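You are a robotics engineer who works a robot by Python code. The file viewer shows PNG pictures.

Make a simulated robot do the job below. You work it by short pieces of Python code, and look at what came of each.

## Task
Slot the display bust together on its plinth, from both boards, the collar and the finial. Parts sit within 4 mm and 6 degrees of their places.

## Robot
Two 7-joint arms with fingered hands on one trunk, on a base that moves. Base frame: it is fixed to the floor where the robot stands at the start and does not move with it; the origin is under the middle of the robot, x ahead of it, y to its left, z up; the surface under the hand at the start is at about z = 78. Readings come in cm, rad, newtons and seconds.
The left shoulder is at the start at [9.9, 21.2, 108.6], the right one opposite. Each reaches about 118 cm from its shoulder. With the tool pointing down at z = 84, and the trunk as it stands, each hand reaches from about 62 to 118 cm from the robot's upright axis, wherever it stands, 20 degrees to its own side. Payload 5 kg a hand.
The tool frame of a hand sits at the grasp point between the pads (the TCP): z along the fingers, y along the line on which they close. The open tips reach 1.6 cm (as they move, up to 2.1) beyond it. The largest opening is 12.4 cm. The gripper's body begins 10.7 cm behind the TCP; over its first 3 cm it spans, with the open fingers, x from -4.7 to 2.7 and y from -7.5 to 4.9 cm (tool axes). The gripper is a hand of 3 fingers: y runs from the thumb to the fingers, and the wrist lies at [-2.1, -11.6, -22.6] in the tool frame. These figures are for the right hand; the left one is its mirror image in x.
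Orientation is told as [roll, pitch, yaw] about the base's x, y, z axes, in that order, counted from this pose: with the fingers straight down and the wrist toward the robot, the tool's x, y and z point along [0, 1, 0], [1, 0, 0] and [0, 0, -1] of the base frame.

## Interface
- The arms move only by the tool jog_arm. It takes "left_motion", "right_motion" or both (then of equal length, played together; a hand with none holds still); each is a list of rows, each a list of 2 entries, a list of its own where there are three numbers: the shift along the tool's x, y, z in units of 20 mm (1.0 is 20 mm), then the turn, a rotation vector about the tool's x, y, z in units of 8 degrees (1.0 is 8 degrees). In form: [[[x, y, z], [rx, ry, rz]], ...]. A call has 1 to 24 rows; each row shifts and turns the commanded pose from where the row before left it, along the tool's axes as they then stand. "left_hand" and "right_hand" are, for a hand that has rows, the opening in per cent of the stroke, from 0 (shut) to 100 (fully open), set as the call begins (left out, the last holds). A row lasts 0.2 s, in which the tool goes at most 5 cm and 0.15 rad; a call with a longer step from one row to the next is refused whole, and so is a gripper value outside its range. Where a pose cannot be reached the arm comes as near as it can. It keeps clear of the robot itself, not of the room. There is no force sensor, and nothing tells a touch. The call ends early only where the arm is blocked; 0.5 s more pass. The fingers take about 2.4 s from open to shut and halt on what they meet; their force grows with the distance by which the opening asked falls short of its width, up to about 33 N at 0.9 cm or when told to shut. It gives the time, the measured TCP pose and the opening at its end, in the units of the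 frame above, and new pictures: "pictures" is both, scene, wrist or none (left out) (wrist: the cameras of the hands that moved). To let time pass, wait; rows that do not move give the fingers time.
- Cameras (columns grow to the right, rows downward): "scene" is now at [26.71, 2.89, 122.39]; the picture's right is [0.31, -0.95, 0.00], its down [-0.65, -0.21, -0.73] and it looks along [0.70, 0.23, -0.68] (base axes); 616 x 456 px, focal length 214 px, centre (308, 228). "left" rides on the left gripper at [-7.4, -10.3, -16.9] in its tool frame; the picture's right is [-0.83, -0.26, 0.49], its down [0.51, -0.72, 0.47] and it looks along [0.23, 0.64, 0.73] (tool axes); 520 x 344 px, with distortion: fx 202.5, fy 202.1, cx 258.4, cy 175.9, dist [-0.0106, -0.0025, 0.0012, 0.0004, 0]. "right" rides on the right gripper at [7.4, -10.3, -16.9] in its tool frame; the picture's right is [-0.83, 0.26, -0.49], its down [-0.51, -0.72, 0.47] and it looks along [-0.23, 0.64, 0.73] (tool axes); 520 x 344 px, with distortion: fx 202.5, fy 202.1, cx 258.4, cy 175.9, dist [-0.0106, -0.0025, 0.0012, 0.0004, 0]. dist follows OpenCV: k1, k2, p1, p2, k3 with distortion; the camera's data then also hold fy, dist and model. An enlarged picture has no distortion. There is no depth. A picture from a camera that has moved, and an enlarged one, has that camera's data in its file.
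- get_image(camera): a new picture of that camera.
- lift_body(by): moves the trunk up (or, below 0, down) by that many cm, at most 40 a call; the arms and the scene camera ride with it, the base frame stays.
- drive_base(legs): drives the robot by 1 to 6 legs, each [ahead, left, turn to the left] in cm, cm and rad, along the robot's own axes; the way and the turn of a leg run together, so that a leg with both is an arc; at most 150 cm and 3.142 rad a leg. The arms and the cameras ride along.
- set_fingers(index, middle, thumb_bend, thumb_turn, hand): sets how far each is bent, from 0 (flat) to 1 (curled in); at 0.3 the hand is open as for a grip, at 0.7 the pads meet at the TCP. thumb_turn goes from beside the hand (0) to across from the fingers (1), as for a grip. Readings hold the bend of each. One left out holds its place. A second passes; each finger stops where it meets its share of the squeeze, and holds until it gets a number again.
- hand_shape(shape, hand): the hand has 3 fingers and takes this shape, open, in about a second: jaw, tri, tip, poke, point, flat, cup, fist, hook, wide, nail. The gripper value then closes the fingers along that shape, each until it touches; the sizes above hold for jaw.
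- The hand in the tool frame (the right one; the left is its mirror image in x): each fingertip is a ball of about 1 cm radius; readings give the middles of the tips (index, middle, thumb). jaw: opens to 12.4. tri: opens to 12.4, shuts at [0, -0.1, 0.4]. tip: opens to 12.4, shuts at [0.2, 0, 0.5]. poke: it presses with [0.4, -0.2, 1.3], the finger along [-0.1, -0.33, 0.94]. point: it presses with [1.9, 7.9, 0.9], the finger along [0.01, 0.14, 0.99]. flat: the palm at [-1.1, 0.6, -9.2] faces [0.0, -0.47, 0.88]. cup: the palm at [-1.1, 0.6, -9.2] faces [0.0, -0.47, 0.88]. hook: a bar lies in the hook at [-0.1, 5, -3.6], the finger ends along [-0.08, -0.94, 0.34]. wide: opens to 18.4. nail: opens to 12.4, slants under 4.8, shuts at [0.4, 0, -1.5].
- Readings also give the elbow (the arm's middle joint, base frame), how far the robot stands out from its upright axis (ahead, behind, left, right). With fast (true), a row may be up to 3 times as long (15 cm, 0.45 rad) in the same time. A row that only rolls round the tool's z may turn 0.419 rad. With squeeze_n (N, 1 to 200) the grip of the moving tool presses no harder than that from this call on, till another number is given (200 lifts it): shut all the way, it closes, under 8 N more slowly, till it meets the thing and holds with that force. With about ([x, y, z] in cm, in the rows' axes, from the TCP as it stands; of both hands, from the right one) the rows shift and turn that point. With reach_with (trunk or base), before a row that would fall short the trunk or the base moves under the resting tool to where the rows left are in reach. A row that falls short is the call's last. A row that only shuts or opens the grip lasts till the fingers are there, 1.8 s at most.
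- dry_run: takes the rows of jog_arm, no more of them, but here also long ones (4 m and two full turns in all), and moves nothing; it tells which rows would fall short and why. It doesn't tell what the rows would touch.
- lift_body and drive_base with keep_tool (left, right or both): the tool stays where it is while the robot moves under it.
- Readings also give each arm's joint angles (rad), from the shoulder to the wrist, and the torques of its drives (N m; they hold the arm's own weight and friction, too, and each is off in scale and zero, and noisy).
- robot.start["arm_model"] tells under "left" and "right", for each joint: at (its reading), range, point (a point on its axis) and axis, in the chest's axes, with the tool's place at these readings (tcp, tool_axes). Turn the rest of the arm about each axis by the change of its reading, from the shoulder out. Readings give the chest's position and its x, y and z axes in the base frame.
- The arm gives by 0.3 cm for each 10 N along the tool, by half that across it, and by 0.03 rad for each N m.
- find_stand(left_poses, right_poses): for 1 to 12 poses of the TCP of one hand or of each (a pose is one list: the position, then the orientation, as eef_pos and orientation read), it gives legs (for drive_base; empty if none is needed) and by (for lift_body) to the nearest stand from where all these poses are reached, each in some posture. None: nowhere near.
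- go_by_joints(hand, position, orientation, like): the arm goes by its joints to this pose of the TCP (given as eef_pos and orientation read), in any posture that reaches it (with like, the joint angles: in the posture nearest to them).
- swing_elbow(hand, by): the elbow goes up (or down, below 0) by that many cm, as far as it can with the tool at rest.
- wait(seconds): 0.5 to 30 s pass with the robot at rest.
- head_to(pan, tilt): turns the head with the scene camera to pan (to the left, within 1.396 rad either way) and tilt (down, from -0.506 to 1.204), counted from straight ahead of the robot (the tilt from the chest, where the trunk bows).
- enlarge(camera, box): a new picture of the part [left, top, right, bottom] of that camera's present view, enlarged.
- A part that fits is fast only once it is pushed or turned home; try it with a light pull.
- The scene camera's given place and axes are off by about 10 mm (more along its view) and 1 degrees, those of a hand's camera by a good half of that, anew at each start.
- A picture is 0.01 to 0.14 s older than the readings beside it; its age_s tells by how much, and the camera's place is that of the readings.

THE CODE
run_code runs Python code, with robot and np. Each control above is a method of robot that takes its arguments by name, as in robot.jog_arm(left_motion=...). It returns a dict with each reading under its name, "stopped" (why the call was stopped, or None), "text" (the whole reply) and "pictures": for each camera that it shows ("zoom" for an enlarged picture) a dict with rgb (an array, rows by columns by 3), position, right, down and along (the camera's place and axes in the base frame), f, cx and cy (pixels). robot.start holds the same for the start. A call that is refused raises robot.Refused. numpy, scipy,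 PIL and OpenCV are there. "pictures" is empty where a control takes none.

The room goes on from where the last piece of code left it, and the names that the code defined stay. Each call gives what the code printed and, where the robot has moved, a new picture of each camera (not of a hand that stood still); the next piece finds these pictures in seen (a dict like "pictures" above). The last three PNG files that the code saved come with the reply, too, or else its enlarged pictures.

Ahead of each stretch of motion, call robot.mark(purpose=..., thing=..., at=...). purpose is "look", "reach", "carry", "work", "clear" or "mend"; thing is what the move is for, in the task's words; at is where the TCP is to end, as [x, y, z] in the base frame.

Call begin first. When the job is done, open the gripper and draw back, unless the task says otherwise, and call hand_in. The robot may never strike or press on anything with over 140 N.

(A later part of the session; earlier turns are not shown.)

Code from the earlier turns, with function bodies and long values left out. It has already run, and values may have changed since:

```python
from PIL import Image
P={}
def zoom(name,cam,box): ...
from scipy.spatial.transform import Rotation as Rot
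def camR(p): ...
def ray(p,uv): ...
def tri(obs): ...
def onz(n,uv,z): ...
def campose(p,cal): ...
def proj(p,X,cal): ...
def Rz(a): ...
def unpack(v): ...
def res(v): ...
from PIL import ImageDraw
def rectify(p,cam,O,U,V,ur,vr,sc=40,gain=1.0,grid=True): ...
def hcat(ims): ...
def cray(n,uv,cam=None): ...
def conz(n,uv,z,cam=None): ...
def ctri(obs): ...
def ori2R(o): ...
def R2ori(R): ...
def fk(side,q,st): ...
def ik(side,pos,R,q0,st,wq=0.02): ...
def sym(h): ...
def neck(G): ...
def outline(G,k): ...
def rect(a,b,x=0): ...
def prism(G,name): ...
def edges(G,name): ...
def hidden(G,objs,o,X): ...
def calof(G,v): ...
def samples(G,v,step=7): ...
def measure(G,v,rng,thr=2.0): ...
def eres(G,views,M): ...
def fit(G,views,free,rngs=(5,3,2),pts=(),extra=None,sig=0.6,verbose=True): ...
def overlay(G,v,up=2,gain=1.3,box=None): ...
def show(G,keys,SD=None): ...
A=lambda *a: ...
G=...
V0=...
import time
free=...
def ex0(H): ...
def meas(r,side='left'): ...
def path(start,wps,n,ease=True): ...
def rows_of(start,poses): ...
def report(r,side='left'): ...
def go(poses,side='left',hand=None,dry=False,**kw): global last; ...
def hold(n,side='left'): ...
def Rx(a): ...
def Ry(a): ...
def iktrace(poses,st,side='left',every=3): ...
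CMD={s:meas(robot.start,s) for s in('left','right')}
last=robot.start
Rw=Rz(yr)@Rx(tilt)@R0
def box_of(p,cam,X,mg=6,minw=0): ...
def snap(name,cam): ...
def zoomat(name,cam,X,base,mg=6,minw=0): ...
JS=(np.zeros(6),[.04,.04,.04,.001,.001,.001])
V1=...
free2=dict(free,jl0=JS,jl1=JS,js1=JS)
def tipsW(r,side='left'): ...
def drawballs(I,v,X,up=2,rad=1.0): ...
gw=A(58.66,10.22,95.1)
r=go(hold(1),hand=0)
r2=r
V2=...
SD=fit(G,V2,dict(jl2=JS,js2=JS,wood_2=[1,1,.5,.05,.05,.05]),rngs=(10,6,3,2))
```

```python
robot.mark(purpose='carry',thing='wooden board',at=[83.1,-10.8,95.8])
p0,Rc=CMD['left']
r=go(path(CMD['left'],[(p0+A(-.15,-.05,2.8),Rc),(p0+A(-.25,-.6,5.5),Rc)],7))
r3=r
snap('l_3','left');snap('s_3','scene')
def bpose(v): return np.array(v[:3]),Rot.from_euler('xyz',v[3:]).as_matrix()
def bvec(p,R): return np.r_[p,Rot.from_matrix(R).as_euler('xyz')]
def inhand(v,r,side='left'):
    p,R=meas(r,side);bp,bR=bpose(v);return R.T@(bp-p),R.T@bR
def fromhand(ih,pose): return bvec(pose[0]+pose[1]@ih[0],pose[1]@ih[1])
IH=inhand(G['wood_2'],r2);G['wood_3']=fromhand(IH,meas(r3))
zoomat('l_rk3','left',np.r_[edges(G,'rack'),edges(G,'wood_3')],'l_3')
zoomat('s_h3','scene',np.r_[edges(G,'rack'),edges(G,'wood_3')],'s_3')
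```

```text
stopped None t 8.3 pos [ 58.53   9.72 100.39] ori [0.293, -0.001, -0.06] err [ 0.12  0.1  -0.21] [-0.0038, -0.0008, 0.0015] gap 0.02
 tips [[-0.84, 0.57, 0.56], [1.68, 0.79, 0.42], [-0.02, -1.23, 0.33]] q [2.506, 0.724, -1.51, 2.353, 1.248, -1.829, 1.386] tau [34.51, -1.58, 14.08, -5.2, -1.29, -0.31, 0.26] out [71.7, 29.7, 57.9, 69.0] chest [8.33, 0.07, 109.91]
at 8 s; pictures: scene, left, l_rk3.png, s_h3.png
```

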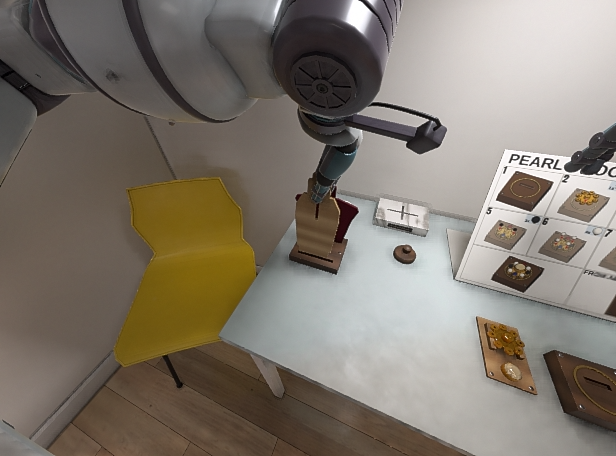

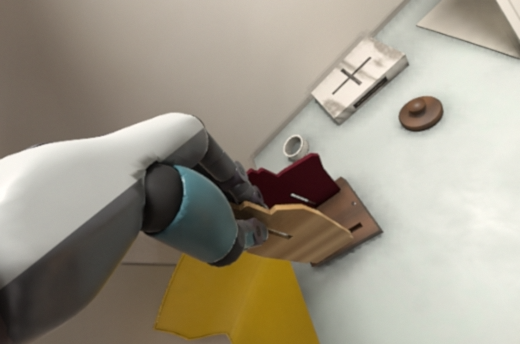

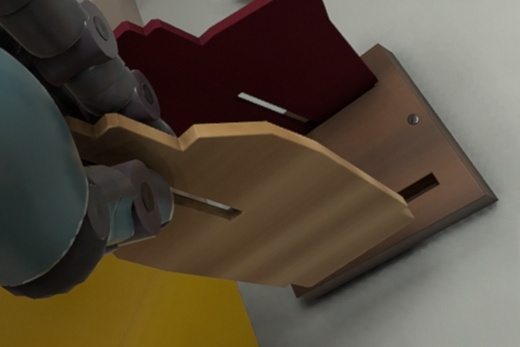

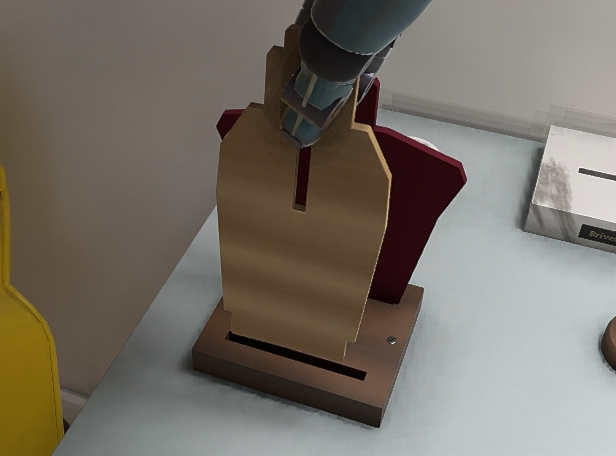

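```python
for j in('jl3','js3'): G[j]=np.zeros(6)
def bpt(name,u,w,n=0):
    def f(H):
        _,_,R,t=prism(H,name);uu=u(H) if callable(u) else u;ww=w(H) if callable(w) else w
        return R@np.array([uu,ww,n*H['th'][0]/2])+t
    return f
V3=[dict(pic='l_rk3',cam='left',objs=['rack','wood_3','red_0'],jit='jl3',mask=[[(0,0),(110,0),(175,125),(180,215),(110,270),(0,310)]]),
    dict(pic='s_h3',cam='scene',objs=['rack','wood_3','red_0'],jit='js3',mask=[[(275,150),(320,150),(385,80),(440,0),(295,0)]])]
pts=[(V3[1],bpt('wood_3',4.03,0,-1),(223,309),2),(V3[1],bpt('wood_3',-4.03,0,-1),(356,342),2),(V3[1],bpt('wood_3',0,8.52,-1),(299,211),2),(V3[1],bpt('wood_3',2.2,14.12,-1),(265,107),2),
     (V3[0],bpt('wood_3',0,8.52,-1),(233,218),3),(V3[0],bpt('wood_3',-2.2,14.12,-1),(181,152),3)]
fit(G,V3,dict(wood_3=[3,3,3,.3,.3,.3]),rngs=(0,),pts=pts);show(G,['wood_3'])
SD=fit(G,V3,dict(jl3=JS,js3=JS,wood_3=[1,1,.5,.05,.05,.05],tl=.5,wt=.3),rngs=(8,5,3,2));show(G,['wood_3','jl3','js3','tl','wt'],SD)
overlay(G,V3[0]).save('a3.png');overlay(G,V3[1]).save('b3.png')
IH=inhand(G['wood_3'],r3);print(IH)
```

```text
l_rk3 []
s_h3 []
wood_3 [56.504, 10.3042, 86.3306, 0.0283, 0.091, 0.0083] 
l_rk3 [('rack', 134, 0.21), ('wood_3', 136, 0.23), ('red_0', 66, 0.24)]
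s_h3 [('rack', 127, 0.14), ('wood_3', 131, 0.24), ('red_0', 50, 0.09)]
wood_3 [56.5622, 10.3102, 86.1481, 0.0264, 0.0877, -0.0007] [0.013, 0.01, 0.019, 0.001, 0.001, 0.001]
jl3 [0.046, 0.0243, -0.1008, -0.0014, 0.0006, 0.0002] [0.018, 0.018, 0.022, 0.001, 0.001, 0.0]
js3 [0.0029, -0.0176, 0.0004, -0.0004, -0.0001, 0.0007] [0.028, 0.029, 0.019, 0.001, 0.001, 0.001]
tl [1.8157] [0.029]
wt [3.5344] [0.019]
(array([-3.66, -2.01, 13.77]), array([[ 0.03,  0.96,  0.27],
       [ 0.99, -0.06,  0.09],
       [ 0.1 ,  0.26, -0.96]]))
at 8 s; pictures: a3.png, b3.png
```

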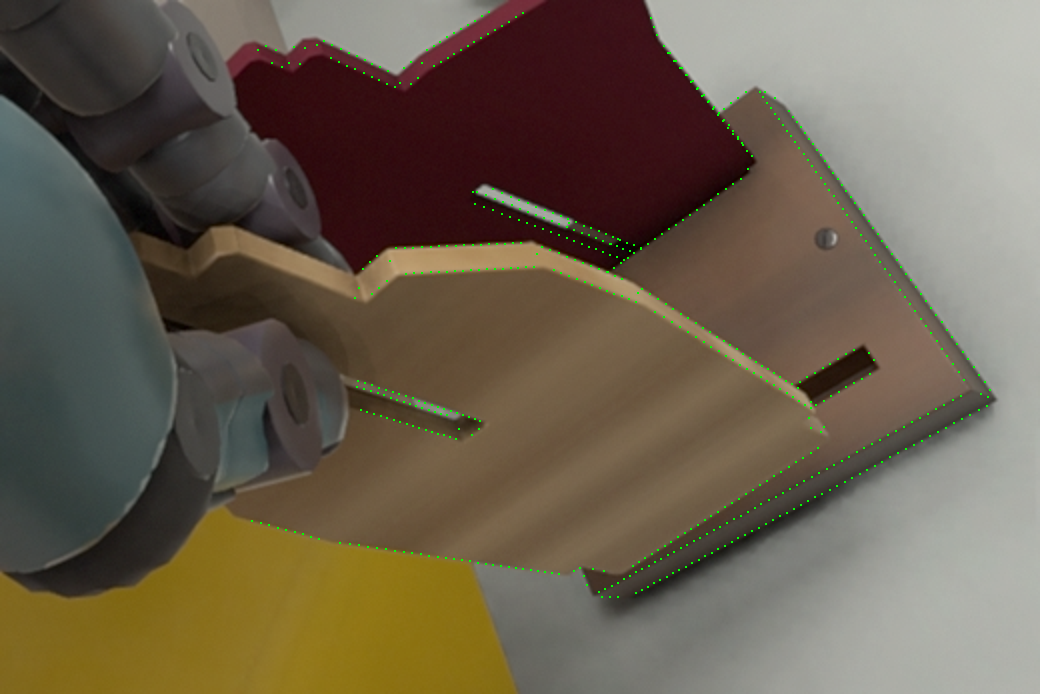

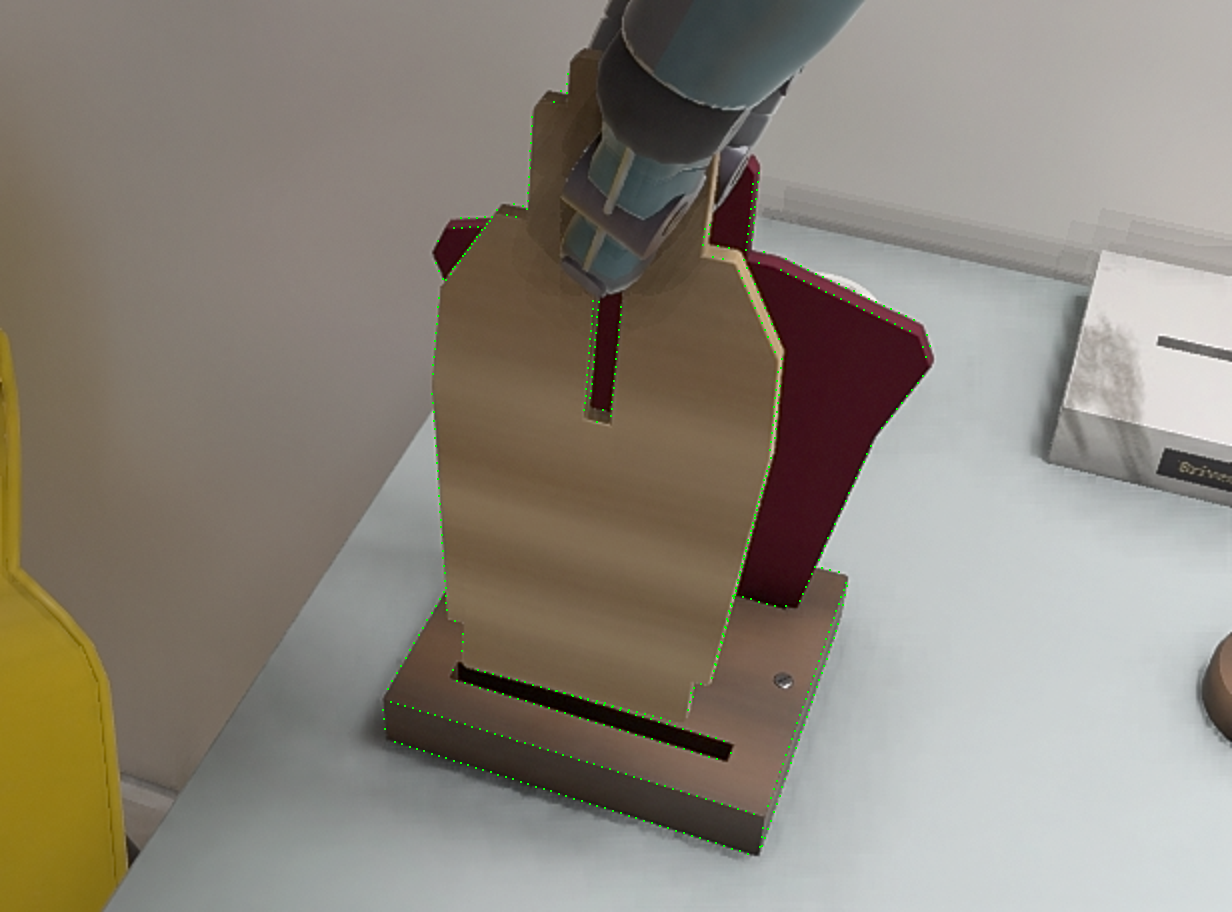

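```python
def tool_for(ih,bp,bR):
    R=bR@ih[1].T;return np.array(bp,float)-R@ih[0],R
zp=G['zt'][0]+G['pld'][2];yp=G['pl'][2];cx,cy=G['pl'][:2]
wps=[tool_for(IH,A(58,-1,87.2),Rz(-.45)@Ry(.04)),tool_for(IH,A(70,-9,87.2),Rz(-1.2)),tool_for(IH,A(81.5,-10.7,86.3),Rz(yp-np.pi/2+.03)),tool_for(IH,A(cx,cy,zp+1.8+1.5),Rz(yp-np.pi/2))]
pC=path(CMD['left'],wps,22)
iktrace(pC,last);go(pC,dry=True);print(R2ori(pC[-1][1]))
```

```text
0 [ 58.41   8.57 100.7 ] [ 2.51  0.7  -1.5   2.35  1.25 -1.82  1.37] 0.0 el [ 46.86  49.47 120.64] wr [ 46.37   5.22 122.85]
3 [ 58.57   3.53 101.18] [ 2.5   0.64 -1.48  2.34  1.21 -1.73  1.29] 0.0 el [ 48.64  46.86 120.9 ] wr [ 45.75   2.7  123.13]
6 [ 59.1   -1.94 101.53] [ 2.47  0.59 -1.46  2.31  1.17 -1.58  1.11] 0.0 el [ 50.    44.99 120.26] wr [ 46.12   0.94 123.22]
9 [ 62.1   -6.04 101.56] [ 2.42  0.59 -1.44  2.22  1.17 -1.34  0.8 ] 0.0 el [ 50.55  45.03 118.07] wr [ 50.35   0.99 123.  ]
12 [ 67.79  -9.01 101.57] [ 2.35  0.58 -1.42  2.04  1.3  -1.11  0.34] 0.0 el [ 51.29  44.66 115.33] wr [ 58.61   1.6  122.79]
15 [ 74.21 -10.57 101.45] [ 2.27  0.53 -1.36  1.8   1.55 -1.03 -0.21] 0.0 el [ 52.8   42.51 112.29] wr [ 68.38   2.33 122.59]
18 [ 80.33 -11.32 100.86] [ 2.2   0.44 -1.29  1.54  1.75 -1.09 -0.64] 0.0 el [ 54.66  38.58 109.86] wr [ 77.27   2.46 122.02]
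21 [ 82.85 -11.52  98.86] [ 2.17  0.41 -1.28  1.44  1.79 -1.11 -0.78] 0.0 el [ 55.28  36.94 108.45] wr [ 80.52   2.4  120.02]
max step 2.4281253666524742 0.10762198368601675
every row is in reach
left fingertips at the last pose, as now bent (base frame): [[82.2, -12.1, 98.0], [84.4, -12.4, 98.9], [83.1, -10.3, 98.4]]
[ 0.27 -0.09 -1.69]
at 8 s; pictures: scene
```

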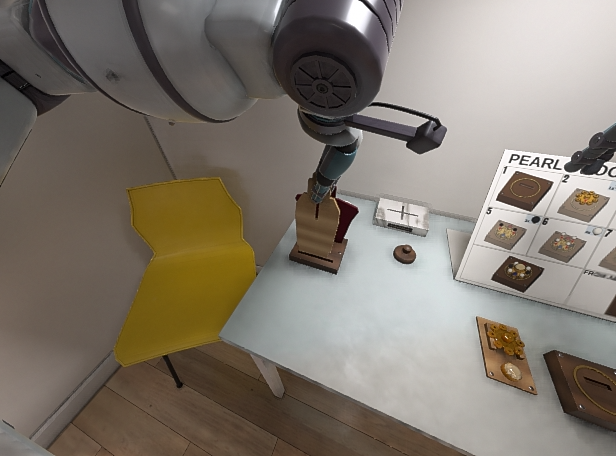

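```python
r=go(pC);r4=r
G['wood_4']=fromhand(IH,meas(r4));print(G['wood_4'])
def lowpts(G,name,wmax=4):
    _,_,R,t=prism(G,name);E=edges(G,name).reshape(-1,3);return E[((E-t)@R)[:,1]<wmax]
def shoot(tag,name,wide=True,cams=('scene','left','right')):
    out=[]
    for cam in cams:
        c=cam[0];snap(f'{c}_{tag}',cam);G[f'j{c}{tag}']=np.zeros(6)
        if wide:
            zoomat(f'{c}_w{tag}',cam,np.r_[edges(G,'plinth'),edges(G,name)],f'{c}_{tag}',mg=4)
    for cam in cams:
        c=cam[0];zoomat(f'{c}_n{tag}',cam,edges(G,'plinth'),f'{c}_{tag}',mg=3)
shoot('4','wood_4')
```

```text
stopped None t 13.1 pos [ 82.9  -11.46  98.9 ] ori [0.273, -0.089, -1.688] err [0.05 0.06 0.04] [0.001, -0.0014, 0.0053] gap 0.02
 tips [[-0.94, 0.76, 0.47], [1.51, 0.84, 0.36], [-0.05, -1.24, 0.2]] q [2.185, 0.412, -1.304, 1.445, 1.798, -1.096, -0.778] tau [50.01, 1.31, 17.49, 1.48, 0.48, 1.35, 0.26] out [86.6, 29.7, 46.1, 69.0] chest [8.33, 0.05, 109.91]
[ 83.17 -10.75  84.53   0.     0.    -1.63]
at 13 s; pictures: scene, left, s_n4.png, l_n4.png, r_n4.png
```

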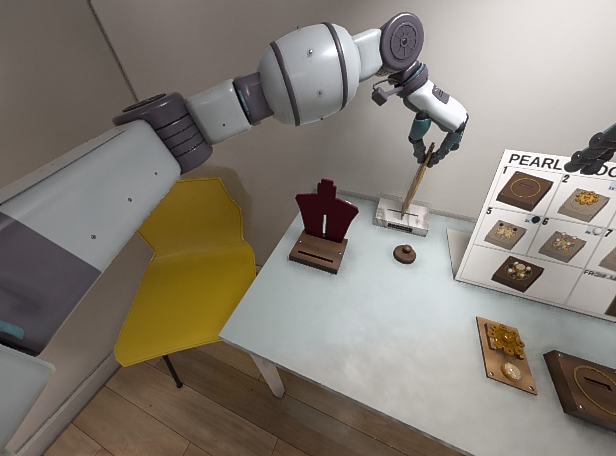

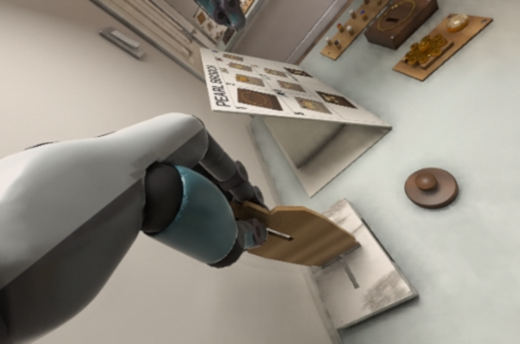

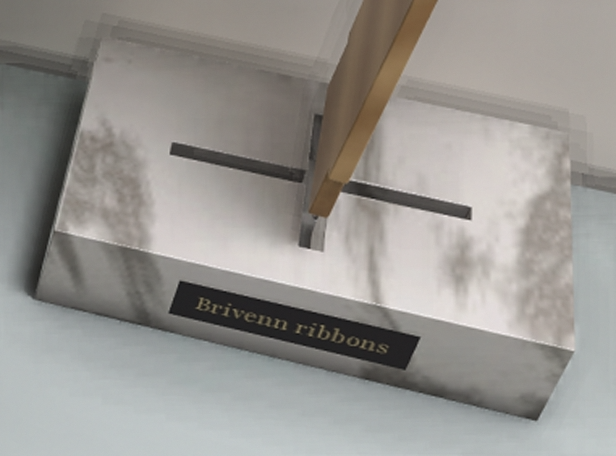

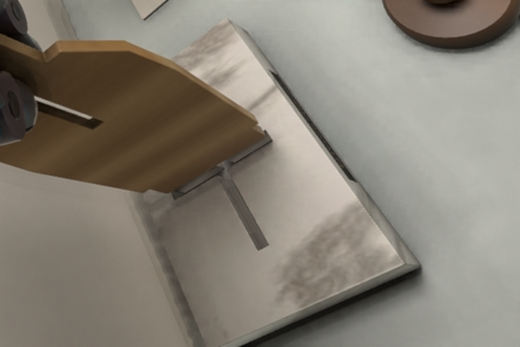

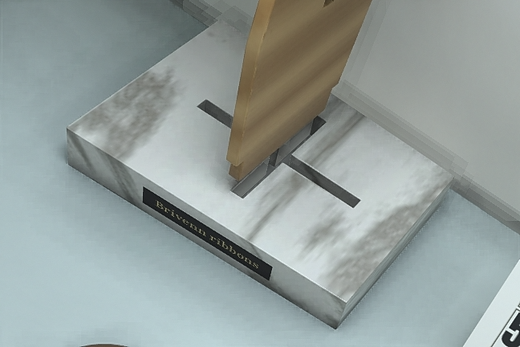

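```python
def handballs(r,side='left'):
    p,R=meas(r,side);T=np.array(r[side+'_fingertips']);B=[]
    for i,t in enumerate(T):
        s=-1 if i==2 else 1;base=A(t[0]*1.2,s*(4.0 if i==2 else 3.2),-9)
        mid=A(t[0],s*max(abs(t[1])+1.8,3.2),-3.8)
        for k in np.linspace(0,1,5): B.append((t+(mid-t)*k,1.35+.45*k));B.append((mid+(base-mid)*k,1.9+(.9 if i==2 else .2)*k))
    B+=[(A(0,0,-12),4.0),(A(1,-4,-15),4.5)]
    return [(p+R@b,rad) for b,rad in B]
_samples0=samples
def samples(G,v,step=7):
    S=_samples0(G,v,step)
    if 'balls' not in v: return S
    o=campose(P[v['pic']],calof(G,v))[1];out=[]
    for s in S:
        E=edges(G,s['name'])[s['idx']];X=E[:,0]+s['t'][:,None]*(E[:,1]-E[:,0]);D=X-o;ok=np.ones(len(X),bool)
        for c,rad in v['balls']:
            t=np.clip(((c-o)@D.T)/(D*D).sum(1),0,1);ok&=np.linalg.norm(o+t[:,None]*D-c,axis=1)>rad
        if ok.any(): out.append({k:(x if k=='name' else x[ok]) for k,x in s.items()})
    return out
def views(tag,objs,r,kinds='wn',cams=('scene','left','right')):
    b=handballs(r)
    return [dict(pic=f'{c[0]}_{k}{tag}',cam=c,objs=list(objs),jit=f'j{c[0]}{tag}',balls=b) for c in cams for k in kinds if f'{c[0]}_{k}{tag}' in P]
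V4=views('4',['plinth','wood_4'],r4)
JW=(np.zeros(6),[.3,.3,.3,.004,.004,.004]);BP=[1,1,.5,.05,.05,.05]
SD=fit(G,V4,dict(jl4=JW,js4=JW,jr4=JW,wood_4=BP),rngs=(12,7,4,2));show(G,['wood_4','jl4','js4','jr4'],SD)
hcat([overlay(G,V4[0]),]).save('a4.png');hcat([overlay(G,V4[2]),overlay(G,V4[4])]).save('b4.png');hcat([overlay(G,V4[3]),overlay(G,V4[5])]).save('c4.png')
```

```text
s_w4 [('plinth', 149, 0.09), ('wood_4', 111, 0.23)]
s_n4 [('plinth', 371, 0.15), ('wood_4', 92, 0.42)]
l_w4 [('plinth', 164, 0.37), ('wood_4', 118, 0.36)]
l_n4 [('plinth', 167, 0.4), ('wood_4', 112, 0.33)]
r_w4 [('plinth', 127, 0.08), ('wood_4', 77, 0.22)]
r_n4 [('plinth', 241, 0.13), ('wood_4', 73, 0.33)]
wood_4 [82.8793, -10.7635, 84.3771, -0.0045, 0.0468, -1.6588] [0.009, 0.004, 0.013, 0.001, 0.001, 0.001]
jl4 [-0.2568, -0.6971, 0.5088, -0.0084, 0.0128, 0.005] [0.034, 0.032, 0.027, 0.001, 0.001, 0.001]
js4 [-0.1375, -0.1357, -0.0048, -0.0019, 0.0016, 0.0003] [0.052, 0.036, 0.032, 0.0, 0.001, 0.0]
jr4 [0.1233, -0.0878, 0.015, -0.0011, -0.0018, -0.0015] [0.048, 0.051, 0.032, 0.001, 0.001, 0.001]
at 13 s; pictures: a4.png
```

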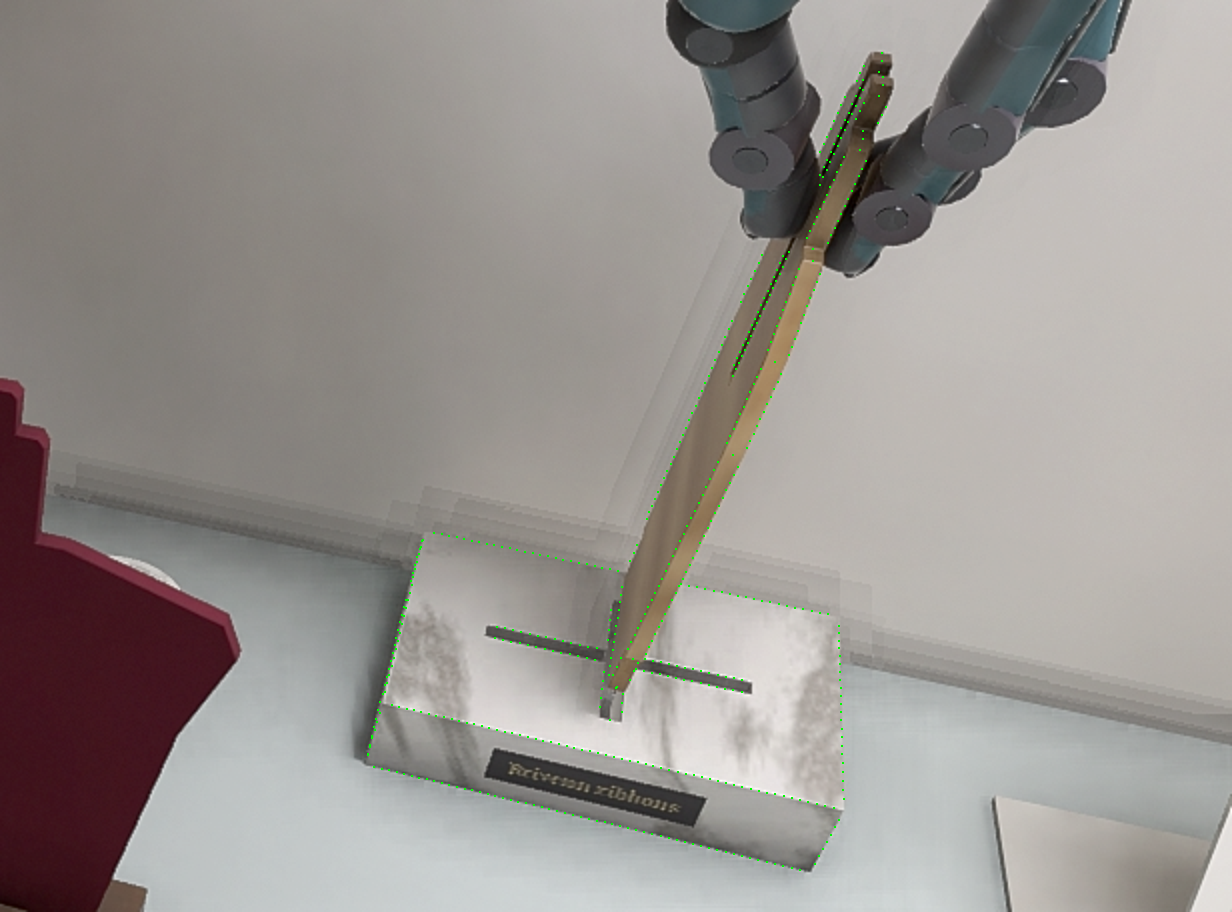

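View /workdir/runs/start0/c4.png

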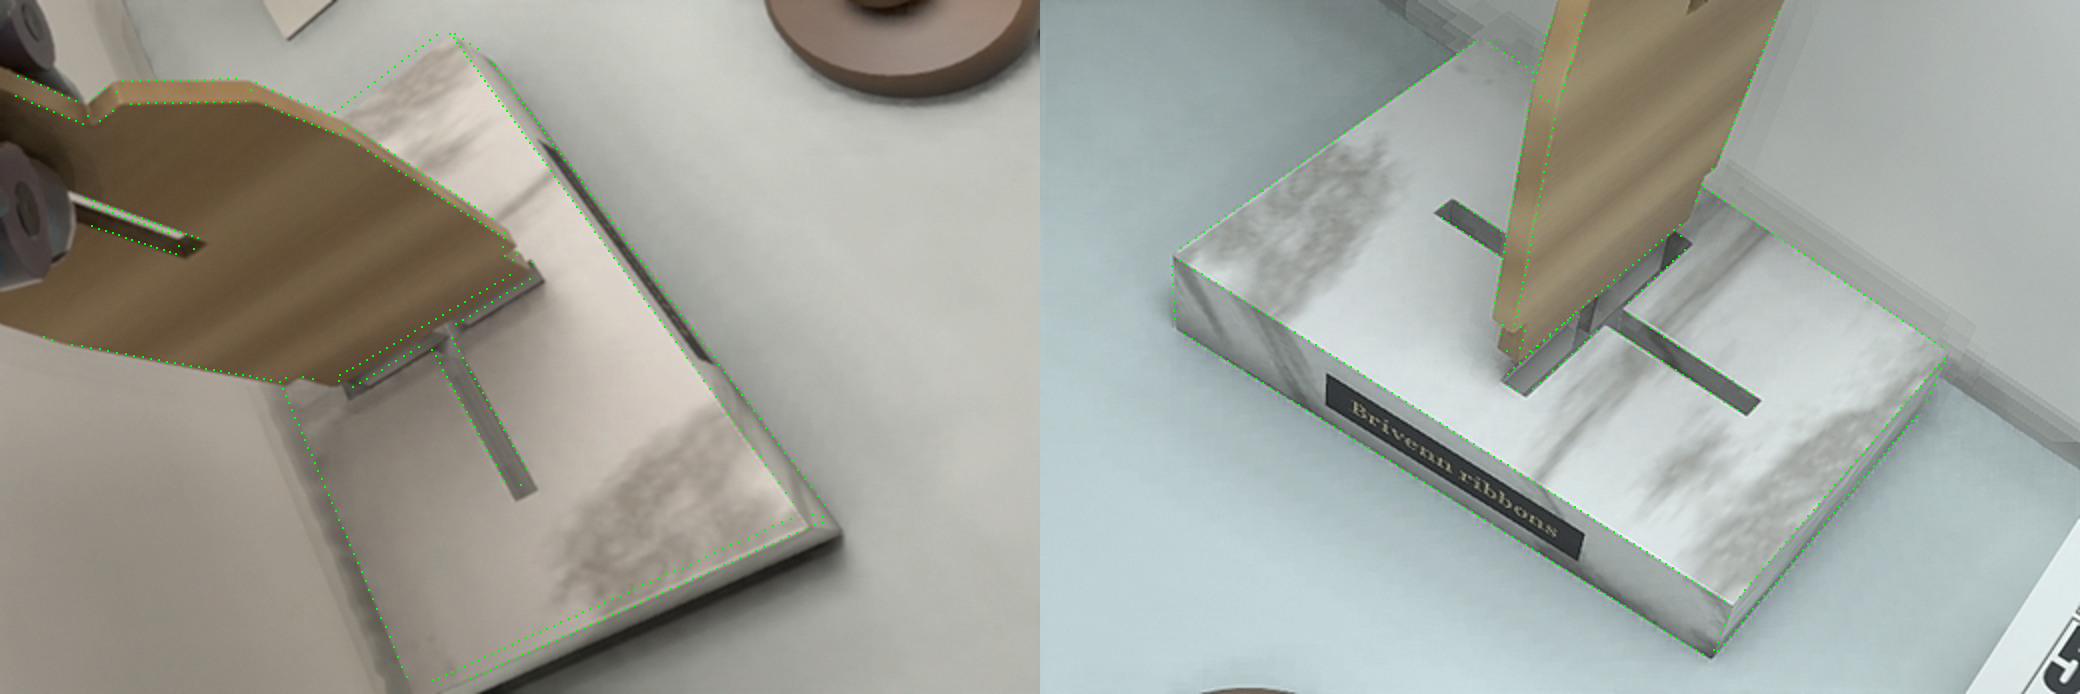

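```python
def ppt(fx):
    def f(H):
        _,_,R,t=prism(H,'plinth');return R@np.array(fx(H))+t
    return f
vl=V4[3]
pts=[(vl,ppt(lambda H:(-H['pld'][0]/2,H['pld'][1]/2,H['pld'][2])),(404,263),1),(vl,ppt(lambda H:(-H['pld'][0]/2,-H['pld'][1]/2,H['pld'][2])),(226,19),1),
 (vl,ppt(lambda H:(-H['pld'][0]/2,H['pld'][1]/2,0)),(421,268),1),(vl,ppt(lambda H:(0,H['pls'][1]/2,H['pld'][2])),(263.5,248),1),
 (vl,ppt(lambda H:(-H['pls'][0]/2,H['pls'][2]/2,H['pld'][2])),(272,141),1),(vl,ppt(lambda H:(H['pls'][0]/2,H['pls'][2]/2,H['pld'][2])),(174,199),1)]
fit(G,[vl],dict(jl4=JW),rngs=(0,),pts=pts);show(G,['jl4'])
SD=fit(G,V4,dict(jl4=JW,js4=JW,jr4=JW,wood_4=BP),rngs=(5,3,2));show(G,['wood_4','jl4','js4','jr4'],SD)
G['jr0']=np.zeros(6);G['js0']=np.zeros(6)
for v in V0: v['jit']='j'+v['cam'][0]+'0'
JS=(np.zeros(6),[.06,.06,.06,.0015,.0015,.0015])
allV=V0+V1+V2+V3+V4
free3=dict(free,wood_2=BP,wood_3=BP,wood_4=BP,tl=.3,wt=.2,**{v['jit']:JS for v in allV})
t=time.time();SD=fit(G,allV,free3,rngs=(2.5,),extra=ex0,verbose=False);print(time.time()-t);show(G,free3,SD)
hcat([overlay(G,V4[3]),overlay(G,V4[5])]).save('c4.png')
```

```text
l_n4 []
jl4 [0.0108, -0.4524, 0.3413, 0.0029, -0.0016, -0.0032] 
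s_w4 [('plinth', 151, 0.1), ('wood_4', 116, 0.14)]
s_n4 [('plinth', 347, 0.11), ('wood_4', 93, 0.32)]
l_w4 [('plinth', 198, 0.17), ('wood_4', 138, 0.3)]
l_n4 [('plinth', 199, 0.18), ('wood_4', 134, 0.32)]
r_w4 [('plinth', 127, 0.09), ('wood_4', 80, 0.17)]
r_n4 [('plinth', 239, 0.09), ('wood_4', 75, 0.27)]
wood_4 [82.7626, -10.7698, 84.3919, -0.0087, 0.0472, -1.6609] [0.008, 0.004, 0.013, 0.001, 0.001, 0.001]
jl4 [0.0357, -0.5604, 0.4047, 0.0008, -0.0017, 0.001] [0.032, 0.028, 0.02, 0.001, 0.001, 0.001]
js4 [-0.0515, -0.0702, 0.0432, -0.0009, 0.001, 0.0003] [0.049, 0.035, 0.03, 0.0, 0.001, 0.0]
jr4 [0.0414, -0.0798, -0.0184, -0.0011, -0.0003, -0.0011] [0.046, 0.05, 0.031, 0.001, 0.001, 0.001]
43.11964511871338
zt [78.1975] [0.147]
pl [83.4406, -10.5202, -0.0625] [0.08, 0.084, 0.003]
rk [62.694, 10.5172, -0.061] [0.073, 0.07, 0.003]
wood_0 [59.1262, 10.7397, 80.3469, 0.0002, -0.0406, -0.0601] [0.074, 0.069, 0.147, 0.0, 0.001, 0.003]
red_0 [66.2334, 10.3027, 80.3721, 0.0, -0.0025, -0.0623] [0.073, 0.073, 0.147, 0.0, 0.001, 0.003]
c_scene [0.8091, 0.0889, -1.9138, -0.0119, -0.0005, 0.0051] [0.104, 0.122, 0.175, 0.001, 0.002, 0.002]
c_left [-0.0191, -0.3576, 0.2713, -0.0066, -0.003, 0.0016] [0.128, 0.067, 0.128, 0.002, 0.001, 0.002]
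c_right [-0.0972, -0.3132, 0.5719, -0.0027, -0.0028, -0.0004] [0.123, 0.104, 0.144, 0.002, 0.002, 0.002]
nw [2.1903] [0.006]
tw [1.3963] [0.004]
H [18.492] [0.049]
hs [14.0668] [0.038]
hn [17.2815] [0.046]
sw [2.9842] [0.009]
slot [0.7206] [0.003]
th [0.5608] [0.002]
wo [4.0092, 4.606, 8.4538, 4.4057, 11.5668] [0.011, 0.012, 0.034, 0.012, 0.035]
wsl [8.4934] [0.027]
ro [5.2067, 6.8238, 8.6147, 8.0128, 11.6737, 7.5317, 12.7558] [0.015, 0.02, 0.048, 0.021, 0.036, 0.021, 0.035]
rsl [8.6456] [0.036]
pld [11.0449, 15.0527, 2.9602] [0.029, 0.038, 0.008]
pls [7.1613, 9.1872, 0.7112] [0.026, 0.027, 0.004]
rkd [11.041, 13.0562, 2.1635] [0.028, 0.033, 0.007]
rks [3.5192, 0.7607, 9.6804] [0.009, 0.006, 0.029]
wood_2 [59.1004, 11.0757, 80.4966, 0.0307, -0.0474, -0.0625] [0.078, 0.072, 0.15, 0.002, 0.002, 0.003]
wood_3 [56.9473, 10.4706, 86.1492, 0.0273, 0.0853, 0.0014] [0.075, 0.069, 0.148, 0.001, 0.001, 0.003]
wood_4 [83.1093, -10.4742, 84.3646, -0.0104, 0.0469, -1.6577] [0.078, 0.083, 0.147, 0.001, 0.001, 0.003]
tl [1.8737] [0.019]
wt [3.5047] [0.015]
jl0 [-0.0504, -0.0534, 0.0008, 0.0018, -0.0001, 0.0002] [0.051, 0.047, 0.042, 0.001, 0.001, 0.001]
jr0 [-0.0317, 0.0194, -0.0023, 0.0002, 0.0004, 0.0004] [0.048, 0.048, 0.045, 0.001, 0.001, 0.001]
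js0 [-0.0143, 0.0299, 0.0037, 0.0005, 0.0002, -0.0001] [0.032, 0.033, 0.03, 0.001, 0.001, 0.001]
jl1 [-0.0475, -0.009, 0.0523, -0.0008, 0.0, 0.0006] [0.032, 0.034, 0.034, 0.001, 0.001, 0.001]
js1 [0.0172, 0.0255, -0.008, 0.0001, -0.0001, -0.0006] [0.035, 0.039, 0.04, 0.001, 0.001, 0.001]
jl2 [0.0759, 0.0608, 0.0275, -0.0015, 0.0009, -0.0016] [0.038, 0.037, 0.037, 0.001, 0.001, 0.001]
js2 [0.0163, 0.0243, -0.0163, 0.0003, -0.0003, -0.0004] [0.038, 0.04, 0.034, 0.001, 0.001, 0.001]
jl3 [0.0116, 0.0016, -0.1019, -0.0006, -0.0005, 0.0005] [0.036, 0.036, 0.037, 0.001, 0.001, 0.001]
js3 [0.0213, -0.0324, 0.0114, -0.0006, -0.0004, 0.0009] [0.042, 0.044, 0.034, 0.001, 0.001, 0.001]
js4 [-0.0346, -0.0466, 0.0061, -0.0005, 0.0005, 0.0002] [0.041, 0.039, 0.037, 0.001, 0.001, 0.001]
jl4 [0.0101, -0.0079, 0.0234, 0.0009, -0.0005, 0.0004] [0.047, 0.057, 0.051, 0.001, 0.001, 0.001]
jr4 [0.0295, -0.0265, 0.0065, -0.0003, -0.0005, -0.0005] [0.048, 0.048, 0.045, 0.001, 0.001, 0.001]
at 13 s; pictures: none, as the robot has not moved
```

```python
def relpl(name,yaw_off):
    p,R=bpose(G[name]);Rp=Rz(G['pl'][2]);o=A(*G['pl'][:2],G['zt'][0]+G['pld'][2])
    e=Rot.from_matrix((Rp@Rz(yaw_off)).T@R).as_euler('xyz')
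    L=G['tl'][0];t=G['wt' if name[0]=='w' else 'rt'][0]
    f=lambda u,w:np.round(Rp.T@(p+R@A(0,u,w)-o),3).tolist()
    print(name,'rot',np.round(e,4).tolist(),'tenon mid',f(0,-L),'ends',f(t,-L),f(-t,-L),'shoulder',f(0,0),'top',f(0,G['H'][0]))
    return e
def plW(x,y,z): return A(*G['pl'][:2],G['zt'][0]+G['pld'][2])+Rz(G['pl'][2])@A(x,y,z)
e=relpl('wood_4',-np.pi/2)
bp,bR=bpose(G['wood_4']);Pg=bp+bR@A(0,0,14.3);Rt=Rz(G['pl'][2]-np.pi/2)
dR=Rt@Ry(e[1]-.06)@bR.T
Pg_new=plW(0,0,.42)+Rt@Ry(.005)@A(0,0,14.3+G['tl'][0])
p0,Rc=CMD['left'];tgt=(Pg_new+dR@(p0-Pg),dR@Rc);print(tgt[0]-p0)
r=go(path(CMD['left'],[tgt],5));r5=r
G['wood_5']=bvec(Pg_new-Rt@A(0,0,14.3),Rt)
shoot('5','wood_5')
V5=views('5',['plinth','wood_5'],r5)
JM=(np.zeros(6),[.1,.1,.1,.002,.002,.002])
SD=fit(G,V5,dict(jl5=JM,js5=JM,jr5=JM,wood_5=BP),rngs=(10,6,3,2));show(G,['wood_5','jl5','js5','jr5'],SD);relpl('wood_5',-np.pi/2)
hcat([overlay(G,V5[3]),overlay(G,V5[5])]).save('c5.png');overlay(G,V5[1]).save('d5.png')
```

```text
wood_4 rot [-0.0104, 0.0469, -0.0244] tenon mid [-0.351, 0.114, 1.335] ends [3.153, 0.03, 1.299] [-3.854, 0.197, 1.372] shoulder [-0.334, 0.025, 3.207] top [-0.163, -0.847, 21.678]
[ 0.24  0.56 -0.88]
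stopped None t 14.6 pos [ 83.16 -10.92  97.87] ori [0.287, -0.153, -1.671] err [ 0.07  0.04 -0.11] [-0.0035, -0.0023, -0.0001] gap 0.02
 tips [[-0.94, 0.76, 0.47], [1.66, 0.77, 0.43], [-0.01, -1.22, 0.26]] q [2.154, 0.449, -1.299, 1.475, 1.806, -1.028, -0.784] tau [49.41, 1.42, 18.33, 1.45, 0.7, 1.34, 0.26] out [86.6, 29.7, 47.8, 69.0] chest [8.32, 0.05, 109.88]
s_w5 [('plinth', 152, 0.11), ('wood_5', 117, 0.18)]
s_n5 [('plinth', 340, 0.11), ('wood_5', 100, 0.39)]
l_w5 [('plinth', 198, 0.2), ('wood_5', 130, 0.31)]
l_n5 [('plinth', 204, 0.22), ('wood_5', 122, 0.31)]
r_w5 [('plinth', 130, 0.14), ('wood_5', 81, 0.14)]
r_n5 [('plinth', 228, 0.1), ('wood_5', 86, 0.16)]
wood_5 [83.4037, -10.9255, 83.3998, 0.0019, -0.0188, -1.6326] [0.007, 0.004, 0.011, 0.001, 0.001, 0.001]
jl5 [-0.0275, -0.095, -0.1078, -0.001, -0.0006, 0.0007] [0.026, 0.023, 0.017, 0.001, 0.001, 0.001]
js5 [-0.0549, -0.0104, 0.0168, 0.0, 0.001, 0.0002] [0.039, 0.031, 0.027, 0.0, 0.001, 0.0]
jr5 [0.0358, -0.029, -0.001, -0.0002, -0.0005, -0.0007] [0.036, 0.041, 0.026, 0.001, 0.001, 0.001]
wood_5 rot [0.0019, -0.0188, 0.0007] tenon mid [-0.008, -0.442, 0.369] ends [3.497, -0.439, 0.376] [-3.513, -0.445, 0.362] shoulder [-0.012, -0.407, 2.242] top [-0.048, -0.059, 20.731]
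at 15 s; pictures: scene, left, l_n5.png, r_n5.png, d5.png
```

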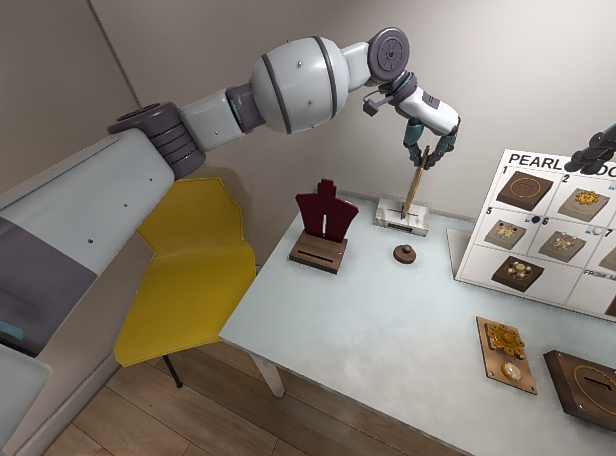

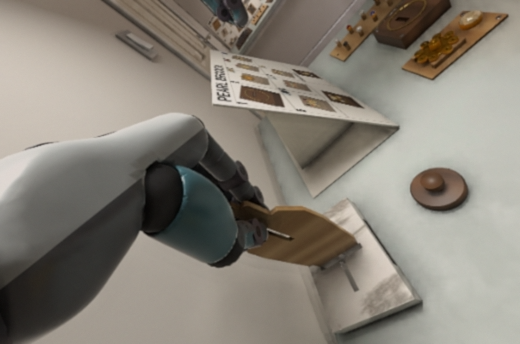

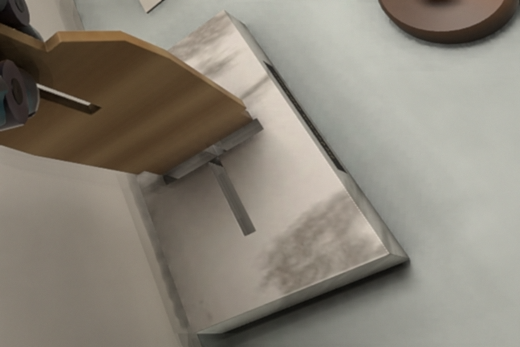

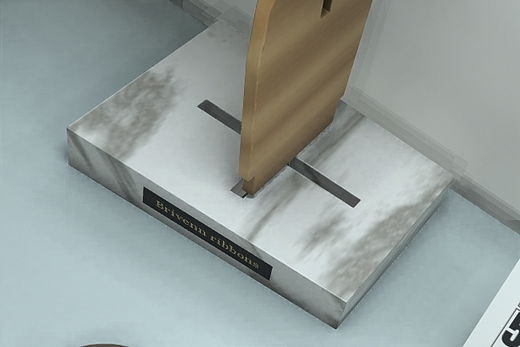

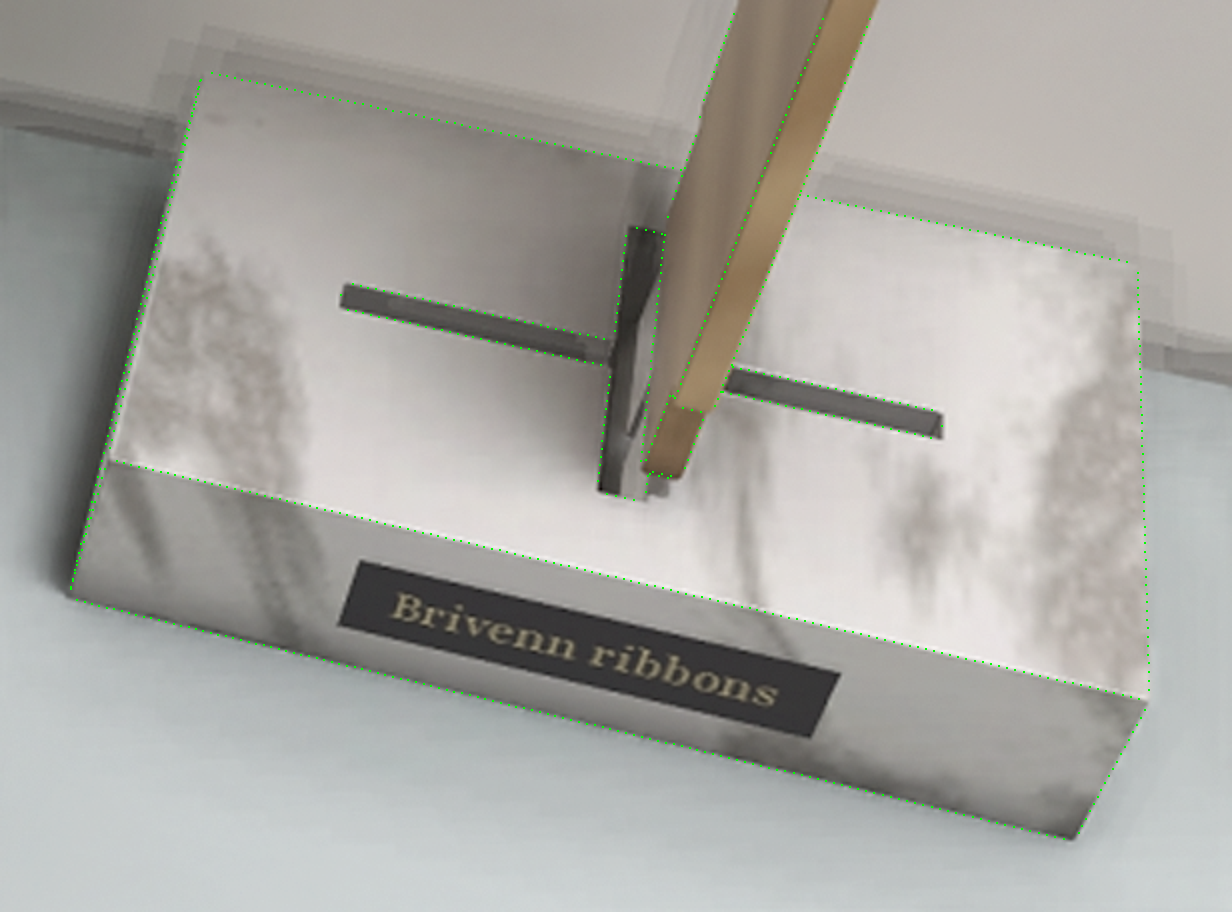

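```python
def shift(d,n=3,side='left',**kw):
    p0,Rc=CMD[side];return go(path(CMD[side],[(p0+Rz(G['pl'][2])@np.array(d,float),Rc)],n),side,**kw)
def look(tag,kind,prev,rprev,r,objs=('plinth',),rngs=(8,5,3,2),yaw_off=None):
    name=f'{kind}_{tag}';G[name]=fromhand(inhand(G[prev],rprev),meas(r))
    shoot(tag,name);V=views(tag,list(objs)+[name],r)
    fr={f'j{c}{tag}':JM for c in 'slr'};fr[name]=BP
    fit(G,V,fr,rngs=rngs);show(G,list(fr));relpl(name,-np.pi/2 if kind=='wood' else 0);return V
r6=shift([0.0,.43,-.1])
V6=look('6','wood','wood_5',r5,r6)
```

```text
stopped None t 15.4 pos [ 83.12 -10.39  97.77] ori [0.287, -0.153, -1.671] err [ 0.    0.14 -0.11] [-0.0035, -0.0023, -0.0001] gap 0.02
 tips [[-0.78, 0.71, 0.53], [1.63, 0.71, 0.42], [-0.01, -1.22, 0.26]] q [2.152, 0.454, -1.295, 1.477, 1.808, -1.031, -0.787] tau [49.08, 1.58, 18.24, 1.89, 0.7, 1.33, 0.24] out [86.6, 29.7, 48.1, 69.0] chest [8.33, 0.07, 109.88]
s_w6 [('plinth', 156, 0.11), ('wood_6', 116, 0.2)]
s_n6 [('plinth', 342, 0.12), ('wood_6', 97, 0.53)]
l_w6 [('plinth', 195, 0.2), ('wood_6', 128, 0.29)]
l_n6 [('plinth', 203, 0.21), ('wood_6', 118, 0.31)]
r_w6 [('plinth', 130, 0.19), ('wood_6', 76, 0.16)]
r_n6 [('plinth', 232, 0.11), ('wood_6', 70, 0.26)]
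js6 [-0.0121, 0.009, 0.0213, 0.0004, 0.0006, 0.0003] 
jl6 [0.0884, 0.0137, 0.0501, -0.001, -0.0005, 0.0001] 
jr6 [0.0037, -0.0183, -0.007, -0.0002, 0.0001, -0.0005] 
wood_6 [83.6015, -10.5935, 83.3567, 0.0106, -0.0256, -1.6128] 
wood_6 rot [0.0106, -0.0256, 0.0205] tenon mid [0.186, -0.111, 0.326] ends [3.69, -0.038, 0.363] [-3.318, -0.183, 0.289] shoulder [0.165, -0.063, 2.199] top [-0.041, 0.406, 20.684]
at 15 s; pictures: scene, left, s_n6.png, l_n6.png, r_n6.png
```

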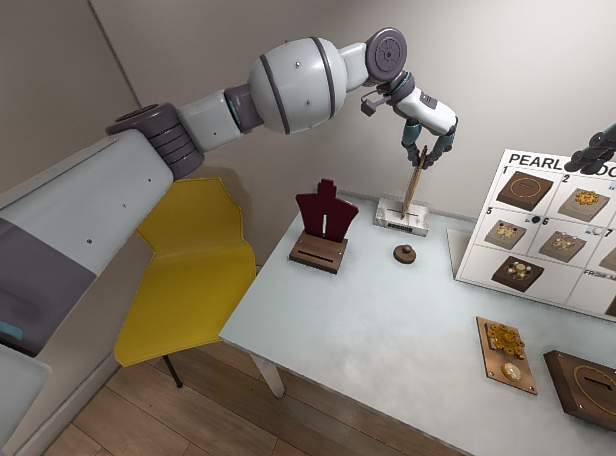

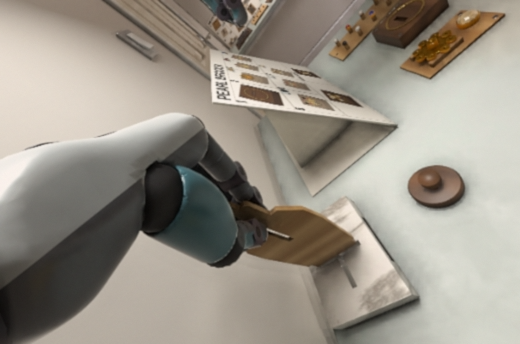

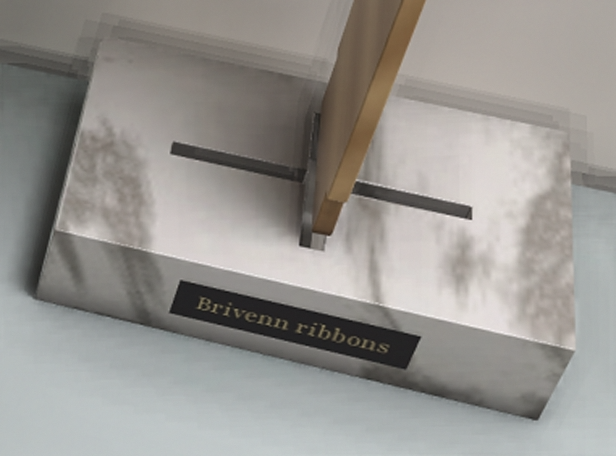

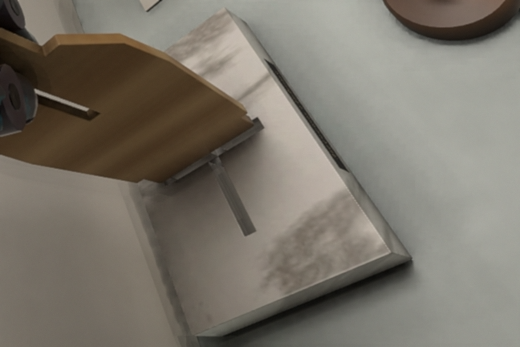

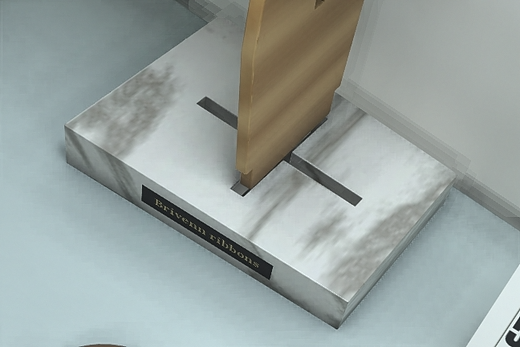

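```python
V7=look('7','wood','wood_6',r6,r6,rngs=(5,3,2))
overlay(G,V7[1],up=3,box=[220,60,440,300]).save('d7a.png');overlay(G,V7[5],up=3,box=[170,60,390,240]).save('d7b.png');overlay(G,V7[3],up=3,box=[100,60,320,260]).save('d7c.png')
hcat([Image.open(f'd7{c}.png') for c in 'abc']).save('d7.png')
```

```text
s_w7 [('plinth', 155, 0.11), ('wood_7', 116, 0.19)]
s_n7 [('plinth', 343, 0.11), ('wood_7', 97, 0.54)]
l_w7 [('plinth', 198, 0.24), ('wood_7', 131, 0.28)]
l_n7 [('plinth', 202, 0.22), ('wood_7', 118, 0.31)]
r_w7 [('plinth', 130, 0.19), ('wood_7', 76, 0.18)]
r_n7 [('plinth', 232, 0.11), ('wood_7', 70, 0.24)]
js7 [-0.0224, 0.0048, 0.025, 0.0003, 0.0007, 0.0003] 
jl7 [0.0746, 0.0201, 0.056, -0.001, -0.0001, -0.0003] 
jr7 [0.0131, -0.02, -0.0024, -0.0002, -0.0001, -0.0006] 
wood_7 [83.6021, -10.5931, 83.359, 0.0102, -0.0257, -1.6127] 
wood_7 rot [0.0102, -0.0257, 0.0206] tenon mid [0.186, -0.11, 0.328] ends [3.69, -0.037, 0.364] [-3.318, -0.183, 0.292] shoulder [0.166, -0.063, 2.201] top [-0.033, 0.408, 20.686]
at 15 s; pictures: d7b.png, d7c.png, d7.png
```

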